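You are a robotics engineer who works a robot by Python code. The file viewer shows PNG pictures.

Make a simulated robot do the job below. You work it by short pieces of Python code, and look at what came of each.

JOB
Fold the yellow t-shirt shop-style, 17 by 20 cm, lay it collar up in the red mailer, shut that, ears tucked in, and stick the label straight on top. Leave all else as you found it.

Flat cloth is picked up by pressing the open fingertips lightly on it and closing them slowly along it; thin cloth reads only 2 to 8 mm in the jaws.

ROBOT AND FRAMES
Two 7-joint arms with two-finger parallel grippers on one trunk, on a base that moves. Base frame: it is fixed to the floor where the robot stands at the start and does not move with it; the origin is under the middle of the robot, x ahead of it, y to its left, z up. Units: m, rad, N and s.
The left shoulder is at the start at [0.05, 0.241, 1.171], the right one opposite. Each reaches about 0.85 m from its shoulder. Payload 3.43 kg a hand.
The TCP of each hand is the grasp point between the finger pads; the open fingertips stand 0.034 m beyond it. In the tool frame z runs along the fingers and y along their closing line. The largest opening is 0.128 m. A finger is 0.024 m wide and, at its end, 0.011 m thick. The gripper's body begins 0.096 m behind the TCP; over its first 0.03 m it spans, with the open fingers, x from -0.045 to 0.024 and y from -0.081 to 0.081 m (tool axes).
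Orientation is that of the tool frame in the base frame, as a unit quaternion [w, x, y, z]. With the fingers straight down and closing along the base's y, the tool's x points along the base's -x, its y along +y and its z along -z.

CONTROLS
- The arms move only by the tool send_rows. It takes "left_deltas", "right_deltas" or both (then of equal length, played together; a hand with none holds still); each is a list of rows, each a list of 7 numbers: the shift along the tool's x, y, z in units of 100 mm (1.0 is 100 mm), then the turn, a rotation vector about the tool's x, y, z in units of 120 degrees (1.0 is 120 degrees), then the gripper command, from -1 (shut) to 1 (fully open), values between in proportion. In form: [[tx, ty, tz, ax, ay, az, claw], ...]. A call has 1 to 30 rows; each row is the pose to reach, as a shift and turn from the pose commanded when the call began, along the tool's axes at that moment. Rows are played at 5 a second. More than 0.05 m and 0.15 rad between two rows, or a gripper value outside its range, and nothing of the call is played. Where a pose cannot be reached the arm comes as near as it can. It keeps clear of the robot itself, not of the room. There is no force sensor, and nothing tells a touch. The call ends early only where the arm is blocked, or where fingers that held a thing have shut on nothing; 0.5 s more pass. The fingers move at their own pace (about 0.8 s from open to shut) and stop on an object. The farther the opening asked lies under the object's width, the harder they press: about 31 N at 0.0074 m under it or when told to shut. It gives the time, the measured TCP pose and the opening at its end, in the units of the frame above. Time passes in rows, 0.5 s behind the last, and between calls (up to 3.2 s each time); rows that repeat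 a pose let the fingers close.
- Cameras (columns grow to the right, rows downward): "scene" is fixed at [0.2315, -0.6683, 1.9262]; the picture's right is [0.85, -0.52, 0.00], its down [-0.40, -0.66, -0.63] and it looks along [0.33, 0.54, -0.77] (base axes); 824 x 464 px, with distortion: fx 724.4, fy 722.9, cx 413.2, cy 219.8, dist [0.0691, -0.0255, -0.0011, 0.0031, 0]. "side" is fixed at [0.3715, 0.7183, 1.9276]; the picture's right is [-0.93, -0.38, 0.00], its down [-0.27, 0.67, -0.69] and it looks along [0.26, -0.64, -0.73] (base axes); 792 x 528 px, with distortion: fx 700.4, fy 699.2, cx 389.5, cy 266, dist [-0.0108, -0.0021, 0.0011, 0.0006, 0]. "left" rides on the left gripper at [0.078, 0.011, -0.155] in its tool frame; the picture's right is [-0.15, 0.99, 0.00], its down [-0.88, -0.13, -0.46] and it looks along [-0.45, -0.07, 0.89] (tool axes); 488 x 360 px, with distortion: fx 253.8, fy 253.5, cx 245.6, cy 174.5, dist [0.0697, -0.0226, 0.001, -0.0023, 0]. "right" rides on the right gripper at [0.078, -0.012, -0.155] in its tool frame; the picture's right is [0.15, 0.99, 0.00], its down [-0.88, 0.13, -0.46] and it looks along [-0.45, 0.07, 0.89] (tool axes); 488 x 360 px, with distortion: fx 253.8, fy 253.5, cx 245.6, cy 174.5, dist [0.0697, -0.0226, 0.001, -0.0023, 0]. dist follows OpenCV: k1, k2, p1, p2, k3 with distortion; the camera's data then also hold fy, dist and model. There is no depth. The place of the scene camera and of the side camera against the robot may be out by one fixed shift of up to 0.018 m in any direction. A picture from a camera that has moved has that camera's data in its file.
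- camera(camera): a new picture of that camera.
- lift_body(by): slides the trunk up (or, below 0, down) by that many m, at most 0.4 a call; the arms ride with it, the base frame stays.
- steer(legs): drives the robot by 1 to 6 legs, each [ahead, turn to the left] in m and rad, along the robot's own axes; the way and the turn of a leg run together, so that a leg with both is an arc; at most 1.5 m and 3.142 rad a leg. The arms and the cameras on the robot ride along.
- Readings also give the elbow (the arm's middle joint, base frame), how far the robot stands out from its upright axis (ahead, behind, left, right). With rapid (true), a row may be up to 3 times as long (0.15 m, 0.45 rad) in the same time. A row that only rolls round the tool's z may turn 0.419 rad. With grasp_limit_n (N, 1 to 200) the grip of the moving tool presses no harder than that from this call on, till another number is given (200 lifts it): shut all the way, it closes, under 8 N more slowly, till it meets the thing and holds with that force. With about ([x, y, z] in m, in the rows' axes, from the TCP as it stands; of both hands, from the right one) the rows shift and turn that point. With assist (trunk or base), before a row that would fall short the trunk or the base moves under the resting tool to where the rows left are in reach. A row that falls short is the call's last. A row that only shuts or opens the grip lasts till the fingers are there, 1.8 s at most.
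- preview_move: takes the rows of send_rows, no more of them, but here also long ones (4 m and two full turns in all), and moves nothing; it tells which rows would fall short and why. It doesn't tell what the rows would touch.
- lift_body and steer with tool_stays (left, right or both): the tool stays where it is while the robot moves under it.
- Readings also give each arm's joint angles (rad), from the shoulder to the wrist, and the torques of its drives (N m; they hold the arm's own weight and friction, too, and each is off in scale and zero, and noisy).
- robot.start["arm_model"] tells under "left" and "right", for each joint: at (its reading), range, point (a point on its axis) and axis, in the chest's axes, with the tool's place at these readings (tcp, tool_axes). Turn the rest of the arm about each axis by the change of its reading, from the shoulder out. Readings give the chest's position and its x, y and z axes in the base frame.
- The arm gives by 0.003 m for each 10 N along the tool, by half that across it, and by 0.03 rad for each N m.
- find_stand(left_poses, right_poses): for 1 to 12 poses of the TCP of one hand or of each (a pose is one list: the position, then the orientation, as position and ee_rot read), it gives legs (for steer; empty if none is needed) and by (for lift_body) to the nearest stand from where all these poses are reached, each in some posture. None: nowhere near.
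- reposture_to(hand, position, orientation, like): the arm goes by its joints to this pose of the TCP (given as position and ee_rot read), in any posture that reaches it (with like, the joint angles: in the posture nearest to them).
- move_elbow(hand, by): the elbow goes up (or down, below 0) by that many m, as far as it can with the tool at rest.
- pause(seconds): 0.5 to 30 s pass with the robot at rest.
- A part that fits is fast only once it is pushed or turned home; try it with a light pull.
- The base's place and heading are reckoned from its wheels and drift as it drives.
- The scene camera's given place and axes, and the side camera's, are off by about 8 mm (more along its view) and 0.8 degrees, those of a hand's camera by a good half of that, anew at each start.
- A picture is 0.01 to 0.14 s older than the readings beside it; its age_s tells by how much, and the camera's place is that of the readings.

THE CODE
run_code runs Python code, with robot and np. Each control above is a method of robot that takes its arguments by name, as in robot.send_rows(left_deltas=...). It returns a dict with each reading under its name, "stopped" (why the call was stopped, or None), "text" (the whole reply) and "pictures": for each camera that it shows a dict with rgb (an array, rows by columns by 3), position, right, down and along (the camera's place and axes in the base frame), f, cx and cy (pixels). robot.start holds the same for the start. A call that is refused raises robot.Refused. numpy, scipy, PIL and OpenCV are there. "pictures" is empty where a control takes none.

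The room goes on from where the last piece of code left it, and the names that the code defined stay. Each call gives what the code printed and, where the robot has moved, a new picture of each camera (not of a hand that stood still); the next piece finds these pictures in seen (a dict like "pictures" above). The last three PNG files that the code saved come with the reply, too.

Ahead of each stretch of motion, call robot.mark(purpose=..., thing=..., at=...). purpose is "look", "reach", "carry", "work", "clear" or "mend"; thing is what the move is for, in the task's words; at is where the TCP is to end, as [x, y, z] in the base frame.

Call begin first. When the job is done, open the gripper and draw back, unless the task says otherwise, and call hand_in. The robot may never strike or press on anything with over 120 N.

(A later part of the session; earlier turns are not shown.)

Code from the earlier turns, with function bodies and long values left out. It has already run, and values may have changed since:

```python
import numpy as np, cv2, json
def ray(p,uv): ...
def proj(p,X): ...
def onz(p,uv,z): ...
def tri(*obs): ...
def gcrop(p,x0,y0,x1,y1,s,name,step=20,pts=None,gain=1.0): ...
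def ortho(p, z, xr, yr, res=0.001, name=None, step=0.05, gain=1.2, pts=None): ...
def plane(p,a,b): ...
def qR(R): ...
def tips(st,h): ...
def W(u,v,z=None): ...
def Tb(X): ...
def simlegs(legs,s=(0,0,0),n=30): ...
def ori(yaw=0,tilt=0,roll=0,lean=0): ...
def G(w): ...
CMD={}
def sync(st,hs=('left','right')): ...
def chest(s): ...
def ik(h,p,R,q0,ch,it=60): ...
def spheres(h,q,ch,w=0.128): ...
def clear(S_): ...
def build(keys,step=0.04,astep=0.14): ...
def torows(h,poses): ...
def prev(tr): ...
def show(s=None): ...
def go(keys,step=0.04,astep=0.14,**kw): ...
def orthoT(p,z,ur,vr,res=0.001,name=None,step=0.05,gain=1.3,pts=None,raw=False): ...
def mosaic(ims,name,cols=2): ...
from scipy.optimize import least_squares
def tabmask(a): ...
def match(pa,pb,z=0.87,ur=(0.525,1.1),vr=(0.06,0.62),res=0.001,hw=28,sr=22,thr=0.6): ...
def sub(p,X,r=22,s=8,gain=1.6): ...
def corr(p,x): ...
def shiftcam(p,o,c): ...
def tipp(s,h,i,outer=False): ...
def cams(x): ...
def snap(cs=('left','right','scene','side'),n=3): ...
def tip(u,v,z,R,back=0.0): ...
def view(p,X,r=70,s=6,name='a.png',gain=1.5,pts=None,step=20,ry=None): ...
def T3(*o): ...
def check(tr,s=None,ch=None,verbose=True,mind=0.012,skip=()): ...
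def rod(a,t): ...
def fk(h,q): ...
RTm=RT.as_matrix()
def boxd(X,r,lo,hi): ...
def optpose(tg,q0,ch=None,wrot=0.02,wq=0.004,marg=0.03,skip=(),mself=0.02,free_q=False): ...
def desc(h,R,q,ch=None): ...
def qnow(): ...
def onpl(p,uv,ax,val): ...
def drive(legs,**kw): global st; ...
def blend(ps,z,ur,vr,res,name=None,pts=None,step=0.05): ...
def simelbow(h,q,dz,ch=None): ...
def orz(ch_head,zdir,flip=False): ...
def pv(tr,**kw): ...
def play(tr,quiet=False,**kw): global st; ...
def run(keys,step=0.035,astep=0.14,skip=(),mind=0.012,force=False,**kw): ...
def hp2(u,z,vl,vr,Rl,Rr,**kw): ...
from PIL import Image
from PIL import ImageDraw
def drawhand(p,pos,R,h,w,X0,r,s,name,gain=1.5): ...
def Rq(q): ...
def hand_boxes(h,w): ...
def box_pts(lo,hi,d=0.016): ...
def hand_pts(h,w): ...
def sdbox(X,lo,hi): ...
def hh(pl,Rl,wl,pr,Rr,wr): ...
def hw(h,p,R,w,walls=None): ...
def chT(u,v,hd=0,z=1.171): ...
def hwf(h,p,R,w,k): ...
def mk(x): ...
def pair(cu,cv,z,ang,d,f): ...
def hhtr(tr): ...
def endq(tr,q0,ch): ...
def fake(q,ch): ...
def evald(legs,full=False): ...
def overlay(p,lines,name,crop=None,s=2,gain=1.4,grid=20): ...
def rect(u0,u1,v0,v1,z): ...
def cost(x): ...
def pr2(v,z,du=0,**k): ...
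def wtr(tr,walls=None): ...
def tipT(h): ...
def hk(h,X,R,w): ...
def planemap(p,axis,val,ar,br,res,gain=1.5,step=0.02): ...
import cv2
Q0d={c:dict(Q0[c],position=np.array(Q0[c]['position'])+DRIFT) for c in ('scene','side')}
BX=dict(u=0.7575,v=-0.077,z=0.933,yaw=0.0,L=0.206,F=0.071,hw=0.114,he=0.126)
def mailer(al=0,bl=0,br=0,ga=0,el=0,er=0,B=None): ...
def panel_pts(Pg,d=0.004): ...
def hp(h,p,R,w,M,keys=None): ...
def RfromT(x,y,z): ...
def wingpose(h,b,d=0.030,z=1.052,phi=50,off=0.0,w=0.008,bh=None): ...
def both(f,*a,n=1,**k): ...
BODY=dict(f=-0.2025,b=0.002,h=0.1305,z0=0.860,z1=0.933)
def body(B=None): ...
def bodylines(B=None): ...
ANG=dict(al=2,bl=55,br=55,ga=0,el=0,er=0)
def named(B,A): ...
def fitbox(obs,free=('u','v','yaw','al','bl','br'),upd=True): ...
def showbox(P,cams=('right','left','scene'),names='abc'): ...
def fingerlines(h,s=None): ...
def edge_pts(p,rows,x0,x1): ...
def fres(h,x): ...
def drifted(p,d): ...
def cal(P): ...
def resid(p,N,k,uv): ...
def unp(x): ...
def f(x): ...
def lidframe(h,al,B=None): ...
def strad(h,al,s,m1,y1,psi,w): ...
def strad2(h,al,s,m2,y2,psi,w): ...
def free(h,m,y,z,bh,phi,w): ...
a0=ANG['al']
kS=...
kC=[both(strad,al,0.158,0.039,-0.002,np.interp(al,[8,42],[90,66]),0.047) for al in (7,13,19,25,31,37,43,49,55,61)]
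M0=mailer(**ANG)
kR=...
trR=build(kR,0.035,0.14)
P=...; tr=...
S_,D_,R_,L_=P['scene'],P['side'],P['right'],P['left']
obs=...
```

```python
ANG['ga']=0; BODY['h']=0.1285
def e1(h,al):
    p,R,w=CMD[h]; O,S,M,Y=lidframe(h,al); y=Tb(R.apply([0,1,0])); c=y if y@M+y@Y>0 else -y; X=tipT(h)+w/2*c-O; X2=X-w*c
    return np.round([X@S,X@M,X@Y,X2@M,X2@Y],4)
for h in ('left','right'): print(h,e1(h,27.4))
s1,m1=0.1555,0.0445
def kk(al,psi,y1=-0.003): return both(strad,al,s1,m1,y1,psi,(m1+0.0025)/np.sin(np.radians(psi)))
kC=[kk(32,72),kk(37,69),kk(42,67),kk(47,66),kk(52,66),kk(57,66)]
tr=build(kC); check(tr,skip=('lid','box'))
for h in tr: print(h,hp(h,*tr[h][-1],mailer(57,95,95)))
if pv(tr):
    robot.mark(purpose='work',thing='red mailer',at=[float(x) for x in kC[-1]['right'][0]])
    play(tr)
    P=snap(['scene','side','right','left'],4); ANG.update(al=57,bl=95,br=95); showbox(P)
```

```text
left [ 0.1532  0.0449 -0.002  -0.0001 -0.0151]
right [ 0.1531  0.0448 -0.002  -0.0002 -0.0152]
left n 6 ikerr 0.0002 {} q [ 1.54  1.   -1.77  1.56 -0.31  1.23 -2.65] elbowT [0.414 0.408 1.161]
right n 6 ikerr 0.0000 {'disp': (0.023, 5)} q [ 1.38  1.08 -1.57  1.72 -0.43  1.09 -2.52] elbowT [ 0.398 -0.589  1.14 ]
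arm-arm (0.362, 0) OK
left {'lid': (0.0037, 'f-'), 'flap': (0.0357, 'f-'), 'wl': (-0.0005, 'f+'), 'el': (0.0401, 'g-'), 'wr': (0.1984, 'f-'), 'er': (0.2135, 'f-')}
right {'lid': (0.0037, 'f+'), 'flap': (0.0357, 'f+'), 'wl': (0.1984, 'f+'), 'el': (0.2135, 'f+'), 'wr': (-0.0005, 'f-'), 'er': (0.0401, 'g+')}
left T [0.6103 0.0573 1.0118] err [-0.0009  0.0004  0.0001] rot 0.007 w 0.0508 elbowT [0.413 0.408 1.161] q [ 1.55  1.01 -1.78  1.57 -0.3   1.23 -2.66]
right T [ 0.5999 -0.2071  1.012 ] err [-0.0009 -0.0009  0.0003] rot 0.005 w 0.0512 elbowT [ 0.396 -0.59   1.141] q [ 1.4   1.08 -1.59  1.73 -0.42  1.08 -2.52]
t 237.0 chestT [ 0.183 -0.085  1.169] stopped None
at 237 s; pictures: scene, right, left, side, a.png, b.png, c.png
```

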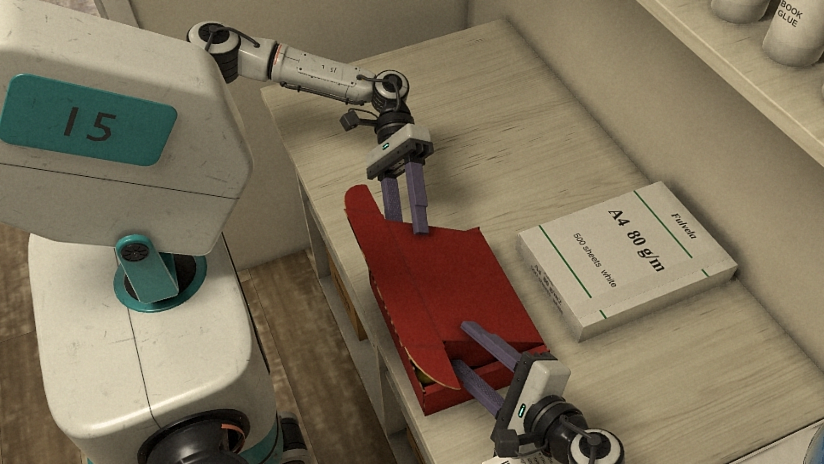

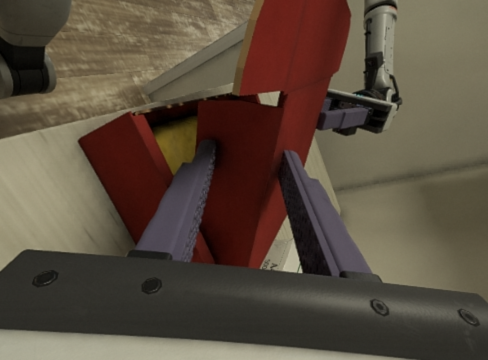

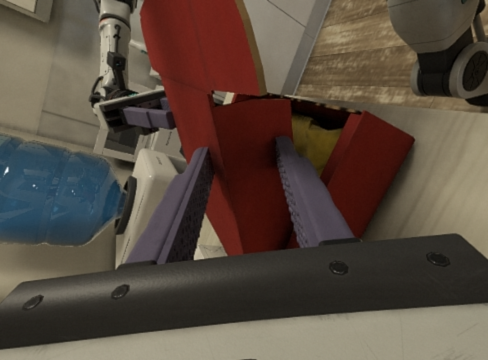

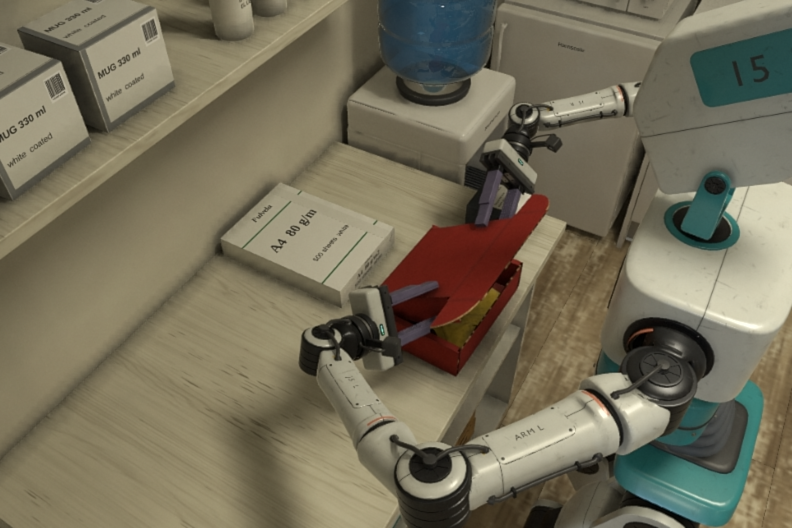

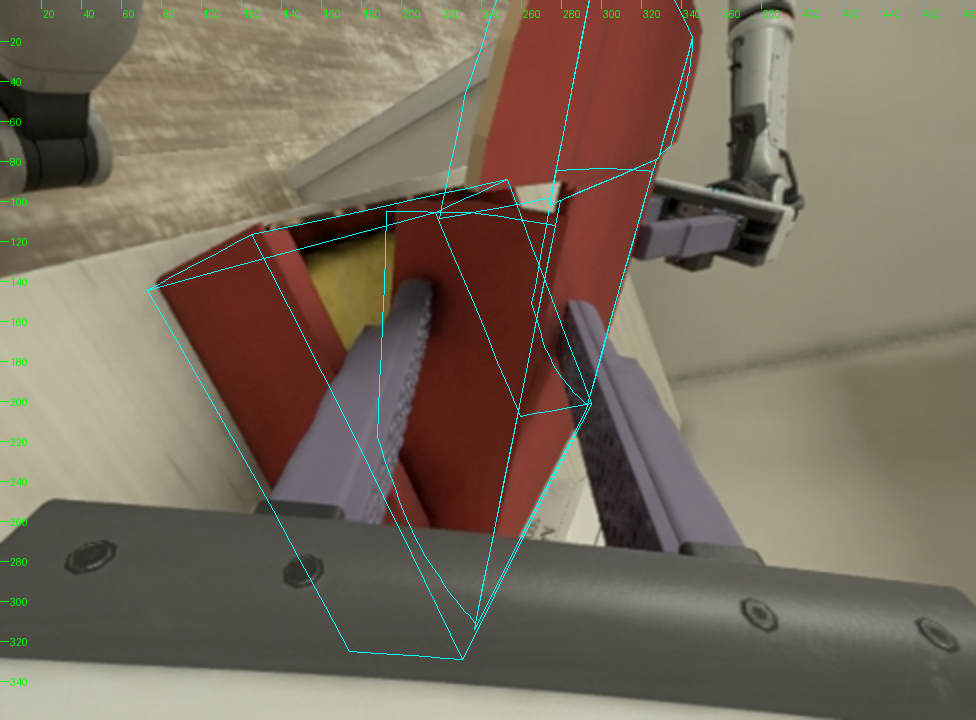

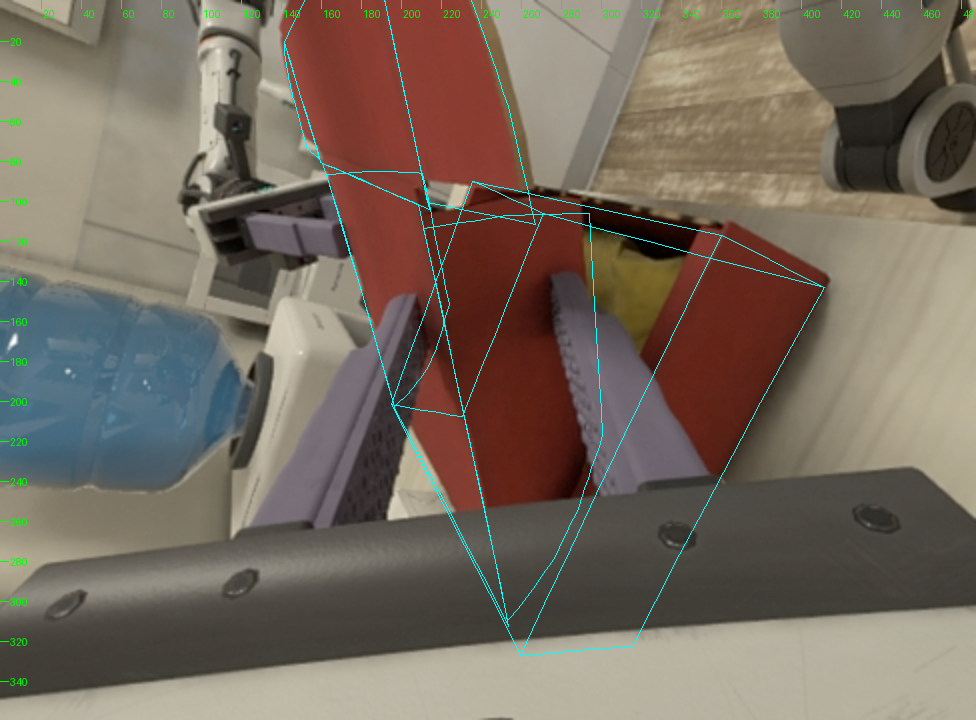

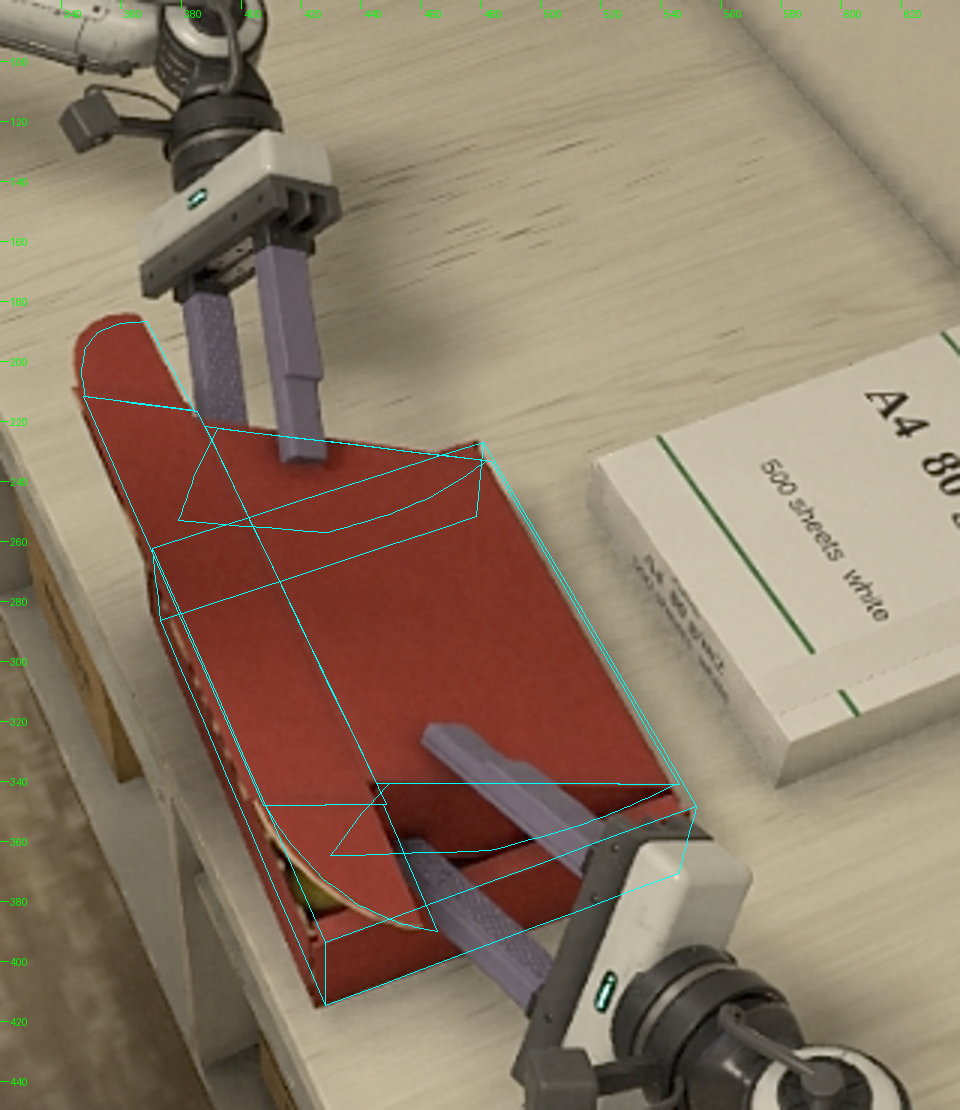

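```python
PL2=P; S_,D_,R_,L_=P['scene'],P['side'],P['right'],P['left']
fitbox([(S_,'FRb',(424.5,415.8)),(R_,'FRt',(127,111.5)),(R_,'FRb',(78,139)),(L_,'FLt',(362.5,110.5)),(L_,'FLb',(414.5,139)),(L_,'wcl',(291,100)),(R_,'wcr',(198,101)),(S_,'BRb',(544,371.5)),(D_,'FLb',(455.5,374.5))],free=('u','v','yaw','al'))
for h in ('left','right'): print(h,e1(h,ANG['al']))
s1=0.152
kD=[both(strad,61,s1,0.044,-0.002,64,0.052),both(strad2,64,s1,-0.002,-0.022,55,0.055),both(strad2,66,s1,-0.002,-0.022,46,0.063)]+[both(strad2,al,s1,-0.002,-0.022,ps,w) for al,ps,w in ((72,42,0.062),(78,39,0.060),(84,37,0.058),(88,36,0.058))]
tr=build(kD); check(tr,skip=('lid','box'))
def boxwalls():
    return {'lw':((-0.2025,0.1165,0.86),(0.002,0.1285,0.934)),'rw':((-0.2025,-0.1285,0.86),(0.002,-0.1165,0.934)),'fw':((-0.2025,-0.1285,0.86),(-0.2,0.1285,0.933)),'tab':((-0.23,-1,0.5),(1,1,0.86))}
def toB(X):
    c,s_=np.cos(BX['yaw']),np.sin(BX['yaw']); Y=np.array(X,float)-[BX['u'],BX['v'],0]; return Y@np.array([[c,-s_,0],[s_,c,0],[0,0,1]])
def hb(h,p,R,w):
    X=toB(Tb(p+R.apply(hand_pts(h,w)))); return {k:round(float(sdbox(X,lo,hi).min()),4) for k,(lo,hi) in boxwalls().items()}
for h in tr: print(h,[min(hb(h,*x).values()) for x in tr[h]])
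if pv(tr):
    robot.mark(purpose='work',thing='red mailer',at=[float(x) for x in kD[-1]['right'][0]])
    play(tr)
    P=snap(['scene','side','right','left'],4); ANG.update(al=88,bl=90,br=90); showbox(P)
```

```text
{'u': 0.7364, 'v': -0.0791, 'yaw': -0.0411} {'al': 55.4, 'bl': 95.0, 'br': 95.0, 'ga': 0.0, 'el': 0.0, 'er': 0.0}
[('FRb', [1.3, -1.1]), ('FRt', [-2.8, -0.0]), ('FRb', [-6.8, 1.0]), ('FLt', [1.1, 1.8]), ('FLb', [0.5, 0.9]), ('wcl', [-0.1, 0.6]), ('wcr', [-0.1, -1.7]), ('BRb', [-1.2, -0.8]), ('FLb', [2.3, -0.2])]
left [ 0.1511  0.0468 -0.004  -0.0002 -0.0249]
right [ 0.1509  0.0467 -0.002  -0.0003 -0.0229]
left n 9 ikerr 0.0000 {} q [ 1.8   1.04 -1.94  1.95 -1.    0.96 -2.5 ] elbowT [0.401 0.415 1.201]
right n 9 ikerr 0.0000 {'disp': (0.017, 0)} q [ 1.66  1.06 -1.77  2.06 -1.18  0.94 -2.25] elbowT [ 0.403 -0.587  1.18 ]
arm-arm (0.257, 8) OK
left [0.0197, 0.0165, 0.0138, 0.0137, 0.0169, 0.0107, 0.0101, 0.0096, 0.0102]
right [0.0197, 0.0165, 0.0138, 0.0137, 0.0169, 0.0107, 0.0101, 0.0096, 0.0102]
left T [0.5892 0.0622 0.9507] err [-0.0014 -0.0003 -0.0001] rot 0.008 w 0.058 elbowT [0.4   0.417 1.198] q [ 1.78  1.05 -1.92  1.96 -1.01  0.96 -2.51]
right T [ 0.5785 -0.2088  0.9512] err [-0.001  -0.0006  0.0004] rot 0.006 w 0.058 elbowT [ 0.401 -0.588  1.179] q [ 1.65  1.07 -1.76  2.07 -1.18  0.93 -2.25]
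t 239.3 chestT [ 0.183 -0.085  1.17 ] stopped None
at 239 s; pictures: scene, right, left, side, a.png, b.png, c.png
```

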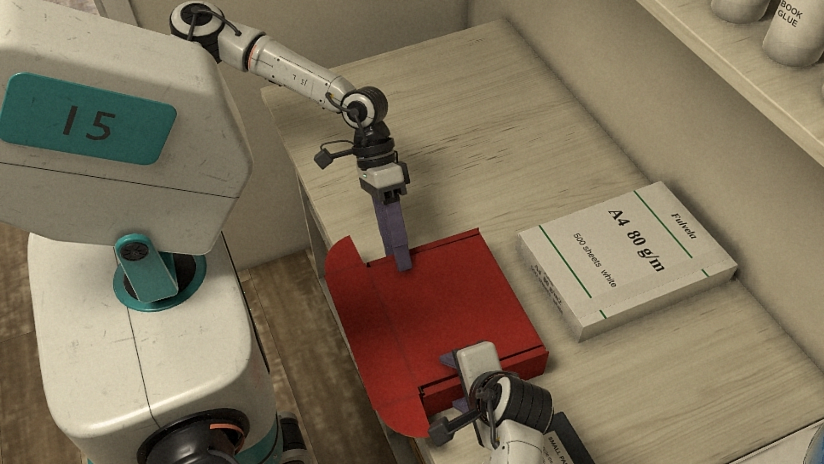

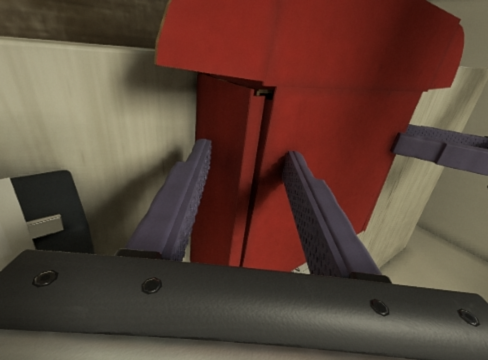

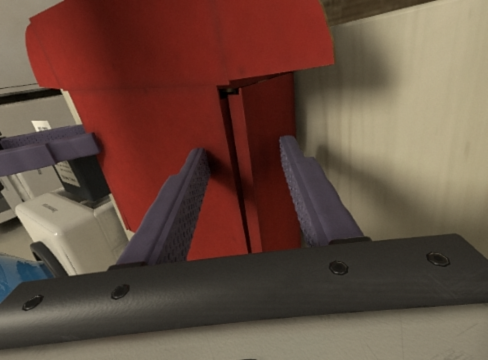

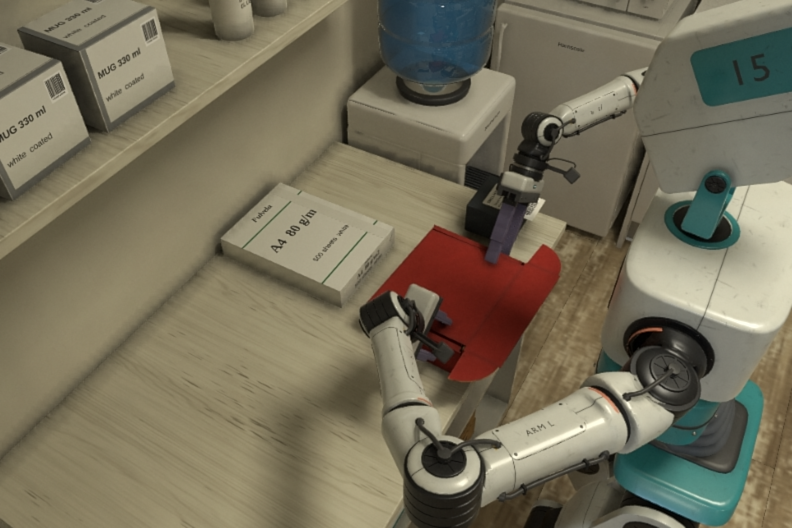

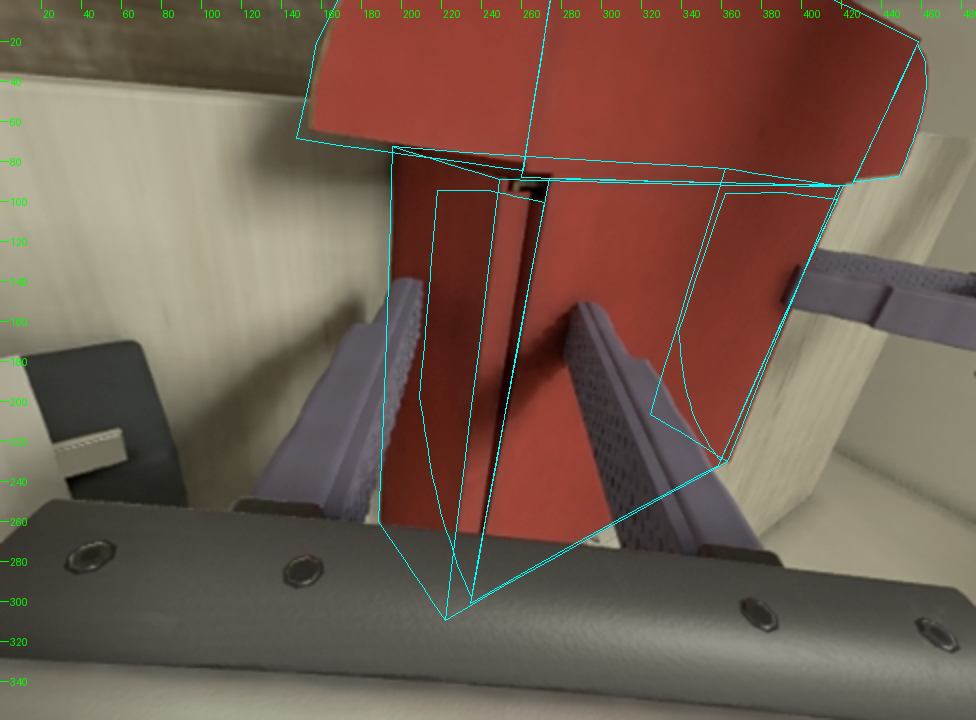

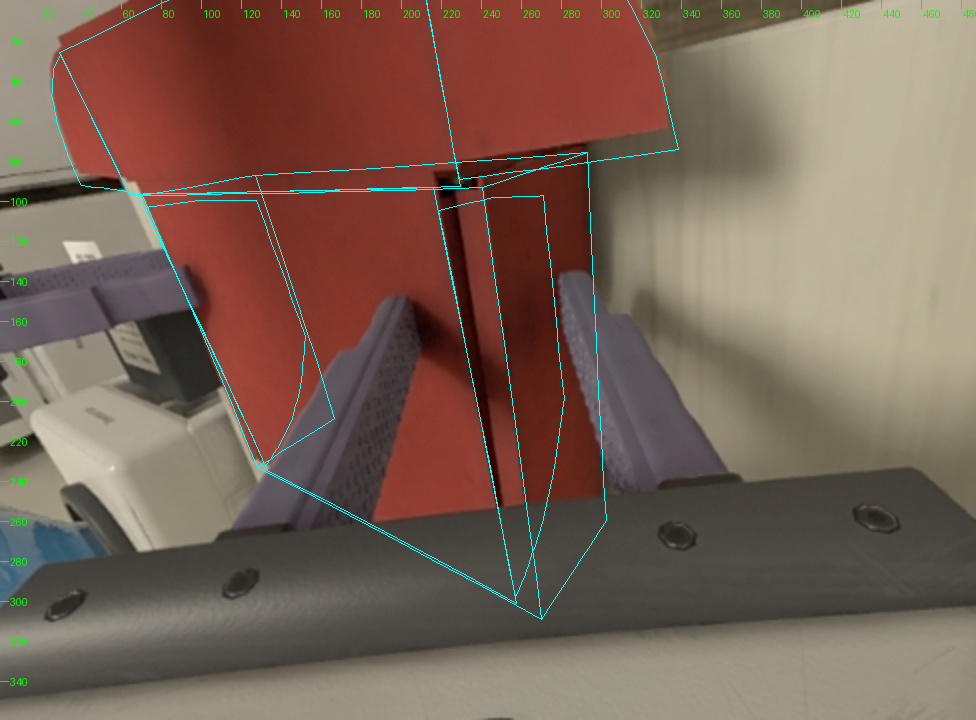

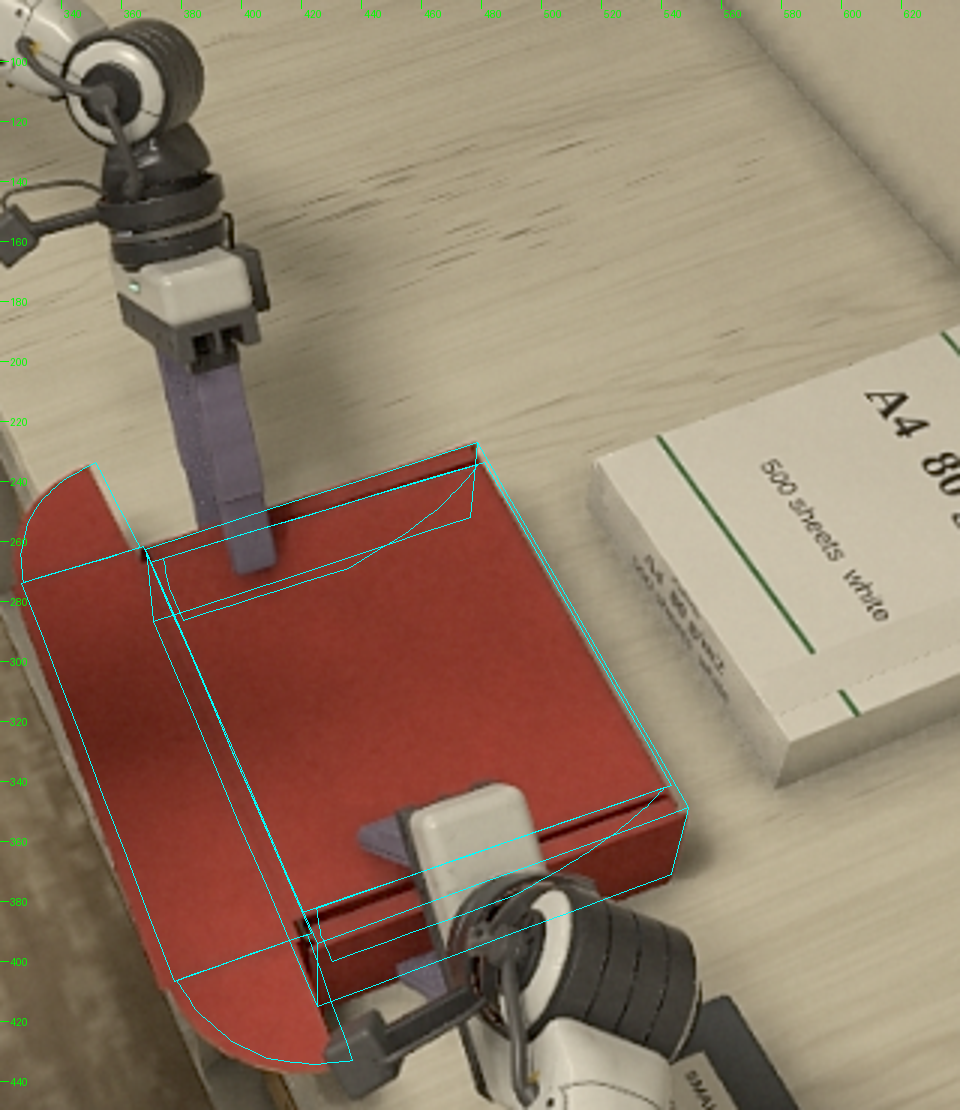

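```python
P=snap(['scene','side','right','left'],8); PL3=P
gcrop(P['right'],140,40,310,160,7,'a.png',gain=2.0,step=10); gcrop(P['left'],185,40,355,160,7,'b.png',gain=2.0,step=10)
planemap(Q0d['scene'],0,0.5545,(-0.225,-0.165),(0.85,0.945),0.0001,gain=2,step=0.01).save('c.png')
```

```text
at 239 s; pictures: a.png, b.png, c.png
```

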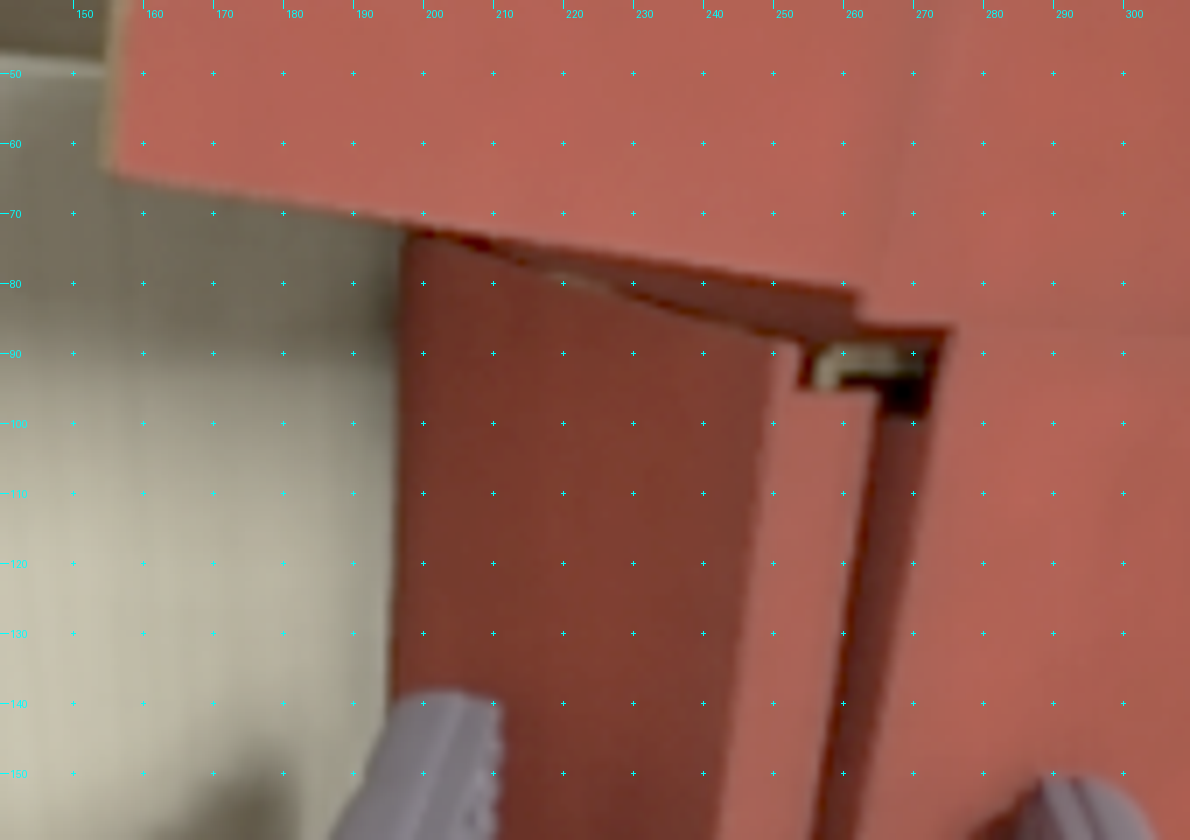

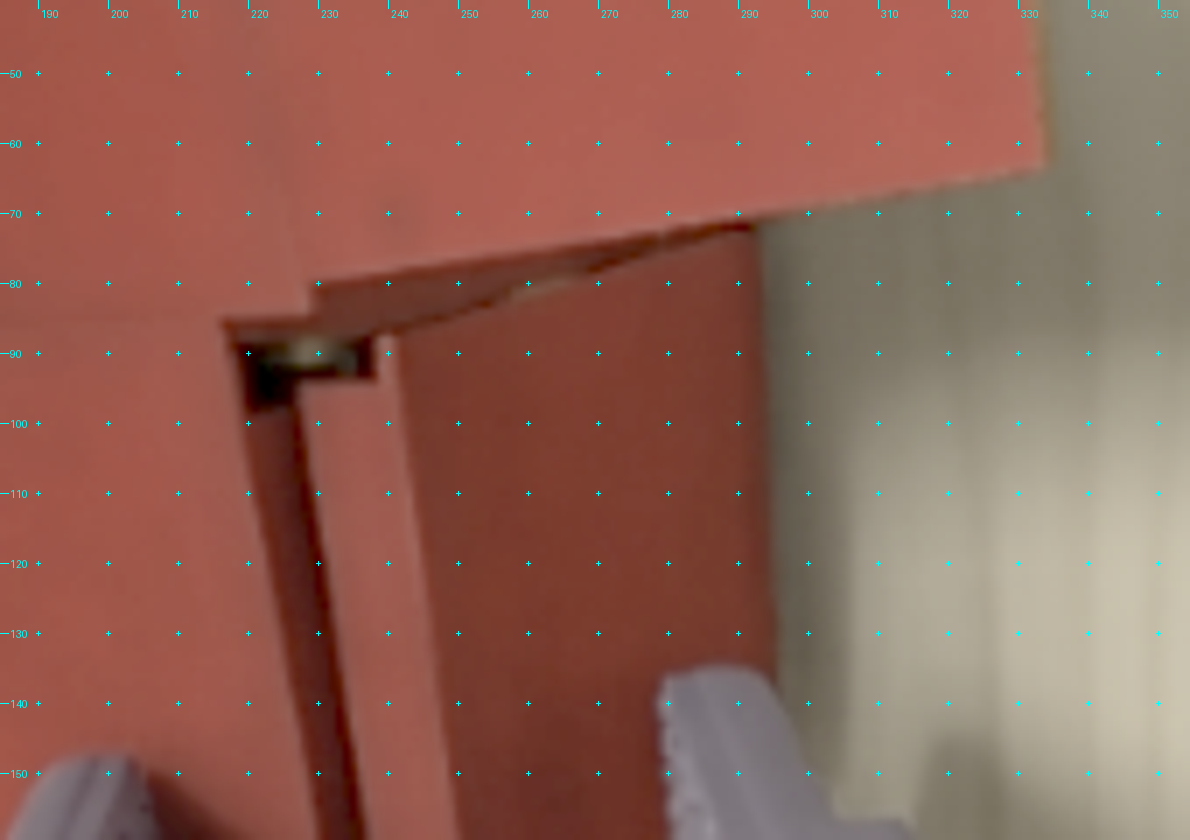

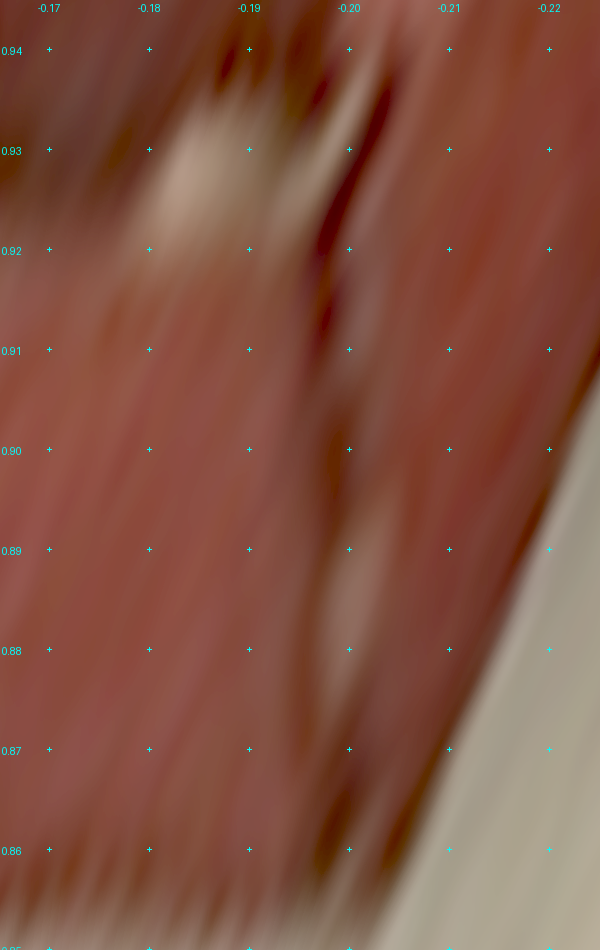

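```python
R_,L_,S_,D_=P['right'],P['left'],P['scene'],P['side']
obsB=[(R_,'FRt',(249.6,88.5)),(R_,('FRt','BRt'),(242,159)),(R_,('FRb','BRb'),(196.8,80)),(R_,('FRb','BRb'),(195,135)),(R_,('FRt','FRb'),(205,74)),
      (L_,'FLt',(241,87.3)),(L_,('FLt','BLt'),(250,159)),(L_,('FLb','BLb'),(293.2,80)),(L_,('FLb','BLb'),(295.3,135)),(L_,('FLt','FLb'),(280,74.3))]
def fb(x):
    B=dict(BX,u=x[0],v=x[1],yaw=x[2]); BODY.update(h=x[3],z1=x[4],z0=x[5]); N=body(B)
    return np.r_[np.concatenate([resid(p,N,k,uv) for p,k,uv in obsB]),(x[5]-0.860)/0.001]
s=least_squares(fb,[BX['u'],BX['v'],BX['yaw'],0.1285,0.933,0.86]); print(s.x.round(4),s.fun.round(1)); BX.update(u=s.x[0],v=s.x[1],yaw=s.x[2]); fb(s.x)
def bp(p,uv,z): return toB(Tb(onz(p,uv,z))).round(4)
z1=BODY['z1']
print('R outer',bp(R_,(249.6,88.5),z1),'wall in',bp(R_,(253.6,90),z1),'strip in',bp(R_,(265,96),z1),'tab',[(bp(R_,(256,92),z)[1],bp(R_,(259.3,93.5),z)[1]) for z in (z1,z1-.003,z1-.006)])
print('L outer',bp(L_,(241,87.3),z1),'wall in',bp(L_,(238,90),z1),'strip in',bp(L_,(226.8,95),z1),'tab',[(bp(L_,(235.5,91),z)[1]) for z in (z1,z1-.003,z1-.006)])
for z in (0.939,0.941,0.943): print(z,'flap end',bp(R_,(261.8,86),z),bp(L_,(229,84.5),z),'lid edge',bp(R_,(275.5,86.3),z),bp(L_,(216,85),z),'tip',bp(R_,(156.5,64.3),z),bp(L_,(334,63.5),z))
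print(toB(T3((R_,(156.5,64.3)),(S_,(428.5,436.5)))[0]), toB(T3((L_,(334,63.5)),(R_,(451,86)))[0]), toB(T3((R_,(156.5,64.3)),(L_,(40,88)))[0]))
def boxmap(p,z,ar,br,res,gain=2.0,step=0.005):
    A=np.arange(ar[1],ar[0],-res);B_=np.arange(br[1],br[0],-res); AA,BB=np.meshgrid(A,B_); c,s_=np.cos(BX['yaw']),np.sin(BX['yaw'])
    X=np.stack([BX['u']+c*BB-s_*AA,BX['v']+s_*BB+c*AA,np.full_like(AA,z)],-1).reshape(-1,3); U=proj(p,X@RTm.T).reshape(*AA.shape,2).astype(np.float32)
    a=cv2.remap(np.clip(p['rgb'],0,255).astype(np.uint8),U[...,0],U[...,1],cv2.INTER_CUBIC); im=Image.fromarray((255*(a/255.)**(1/gain)).astype(np.uint8)); d=ImageDraw.Draw(im)
    for x in np.arange(np.ceil(ar[0]/step)*step,ar[1],step):
        i=(A[0]-x)/res; d.text((i-14,2),'%.3f'%x,fill=(0,255,255))
        for y in np.arange(np.ceil(br[0]/step)*step,br[1],step): j=(B_[0]-y)/res; d.line([i-2,j,i+2,j],fill=(0,255,255)); d.line([i,j-2,i,j+2],fill=(0,255,255))
    for y in np.arange(np.ceil(br[0]/step)*step,br[1],step): d.text((2,(B_[0]-y)/res-5),'%.3f'%y,fill=(0,255,255))
    return im
def side2(a,b,name):
    im=Image.new('RGB',(a.width+b.width+6,max(a.height,b.height))); im.paste(a,(0,0)); im.paste(b,(a.width+6,0)); im.save(name)
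side2(boxmap(L_,z1,(0.10,0.14),(-0.22,-0.18),0.00007),boxmap(R_,z1,(-0.14,-0.10),(-0.22,-0.18),0.00007),'a.png')
```

```text
[ 0.7343 -0.0764 -0.0296  0.1278  0.9322  0.86  ] [ 0.1 -0.5 -0.2 -0.2  0.4  0.4 -0.6 -0.1  0.4 -0.4  0.5 -0.4  0. ]
R outer [-0.2021 -0.1278  0.9322] wall in [-0.2012 -0.1244  0.9322] strip in [-0.1975 -0.114   0.9322] tab [(np.float64(-0.1222), np.float64(-0.1193)), (np.float64(-0.1197), np.float64(-0.1167)), (np.float64(-0.1172), np.float64(-0.1142))]
L outer [-0.2024  0.1285  0.9322] wall in [-0.2008  0.1258  0.9322] strip in [-0.1981  0.1155  0.9322] tab [np.float64(0.1236), np.float64(0.1211), np.float64(0.1186)]
0.939 flap end [-0.2047 -0.1239  0.939 ] [-0.2054  0.1248  0.939 ] lid edge [-0.2047 -0.1123  0.939 ] [-0.2056  0.1138  0.939 ] tip [-0.2125 -0.1883  0.939 ] [-0.2106  0.1896  0.939 ]
0.941 flap end [-0.205  -0.1256  0.941 ] [-0.2056  0.1265  0.941 ] lid edge [-0.205  -0.1142  0.941 ] [-0.2059  0.1157  0.941 ] tip [-0.2127 -0.189   0.941 ] [-0.2108  0.1903  0.941 ]
0.943 flap end [-0.2053 -0.1273  0.943 ] [-0.2058  0.1282  0.943 ] lid edge [-0.2053 -0.1161  0.943 ] [-0.2061  0.1176  0.943 ] tip [-0.2128 -0.1897  0.943 ] [-0.2109  0.191   0.943 ]
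[-0.2009 -0.1397  0.8016] [-0.2097  0.1907  0.9421] [-0.2141 -0.1885  0.9397]
at 239 s; pictures: a.png
```

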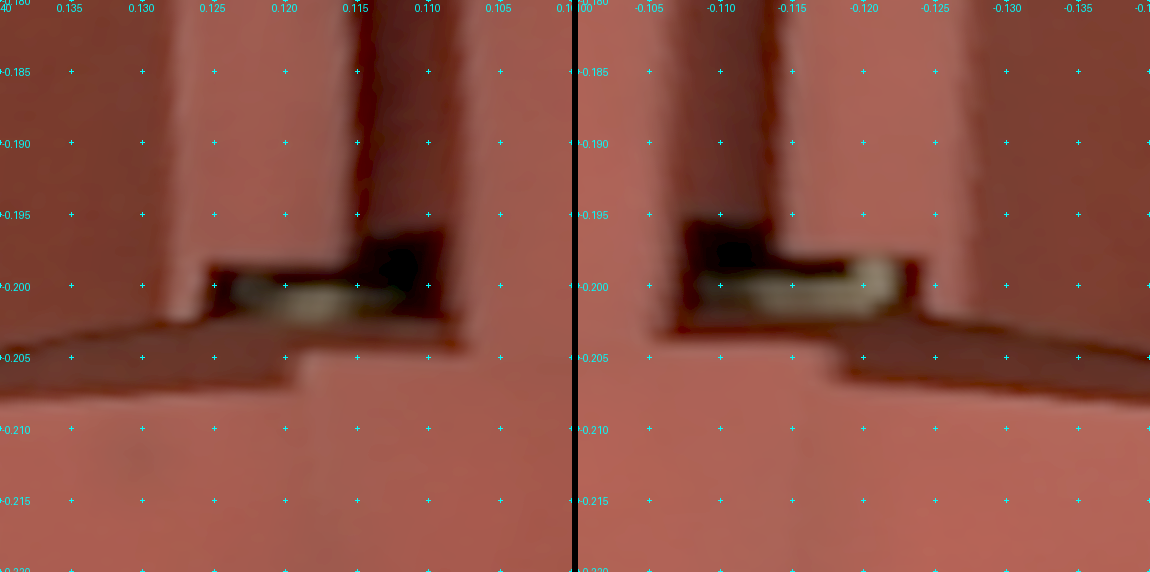

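```python
BX.update(z=0.9308,L=0.2052,he=0.123,hw=0.1125)
EAR=[(0.002,0),(0.0065,0.066),(0.025,0.063),(0.043,0.053),(0.056,0.039),(0.066,0.019),(0.070,0)]
def flapframe(h,al=90,ga=0):
    O,S,M,Y=lidframe(h,al); g=np.radians(ga); return O-BX['hw']*Y+BX['L']*S, S*np.cos(g)+M*np.sin(g), M*np.cos(g)-S*np.sin(g), Y
def earpose(h,a,n,y,psi,tau,w,ga=0,al=90):
    """outer finger's pad edge at (a,n,y) of the flap frame; psi: lean inward, tau: fingers swing toward the box"""
    H,A,N,Y=flapframe(h,al,ga); t=np.radians(tau); ps=np.radians(psi)
    f0=N*np.cos(t)-A*np.sin(t); x=A*np.cos(t)+N*np.sin(t); f=f0*np.cos(ps)-Y*np.sin(ps); c=f0*np.sin(ps)+Y*np.cos(ps)
    R=RfromT(x,np.cross(f,x),f); return (tip(*(H+a*A+n*N+y*Y-w/2*c),R),R,w)
k=[both(earpose,-0.052,0.008,0.146,35,-3,0.062,n=2),both(earpose,-0.045,-0.022,0.152,33,-8,0.072,n=2)]
tr=build(k); check(tr,skip=('lid','box'))
for h in tr: print(h,[min(hb(h,*x).values()) for x in tr[h]],[min(hp(h,*x,mailer(88,90,90),['el','er']).values()) for x in tr[h]])
if pv(tr):
    robot.mark(purpose='reach',thing='red mailer',at=[float(x) for x in earpose('right',0.037,-0.01,0.165,32,-20,0.095)[0]])
    play(tr)
    P=snap(['scene','side','right','left'],4); showbox(P)
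```

```text
left n 4 ikerr 0.0001 {} q [ 1.89  1.01 -1.88  1.9  -0.91  1.16 -2.41] elbowT [0.405 0.409 1.221]
right n 4 ikerr 0.0000 {'disp': (0.044, 0)} q [ 1.75  1.01 -1.71  1.98 -1.03  1.15 -2.2 ] elbowT [ 0.414 -0.578  1.201]
arm-arm (0.253, 3) OK
left [0.0135, 0.0175, 0.0206, 0.0291] [(0.0447, 'g+'), (0.0431, 'f+'), (0.0387, 'f+'), (0.0366, 'f+')]
right [0.0143, 0.0175, 0.0206, 0.0291] [(0.043, 'g-'), (0.0431, 'f-'), (0.0387, 'f-'), (0.0366, 'f-')]
left T [0.584  0.0683 1.0009] err [-0.001  -0.0001  0.0004] rot 0.003 w 0.072 elbowT [0.405 0.41  1.218] q [ 1.87  1.01 -1.86  1.91 -0.92  1.17 -2.4 ]
right T [ 0.5756 -0.2124  1.0004] err [-0.001  -0.0003 -0.0001] rot 0.005 w 0.0718 elbowT [ 0.413 -0.578  1.202] q [ 1.76  1.01 -1.71  1.99 -1.03  1.14 -2.2 ]
t 240.6 chestT [ 0.183 -0.085  1.17 ] stopped None
at 241 s; pictures: scene, right, left, side, a.png, b.png, c.png
```

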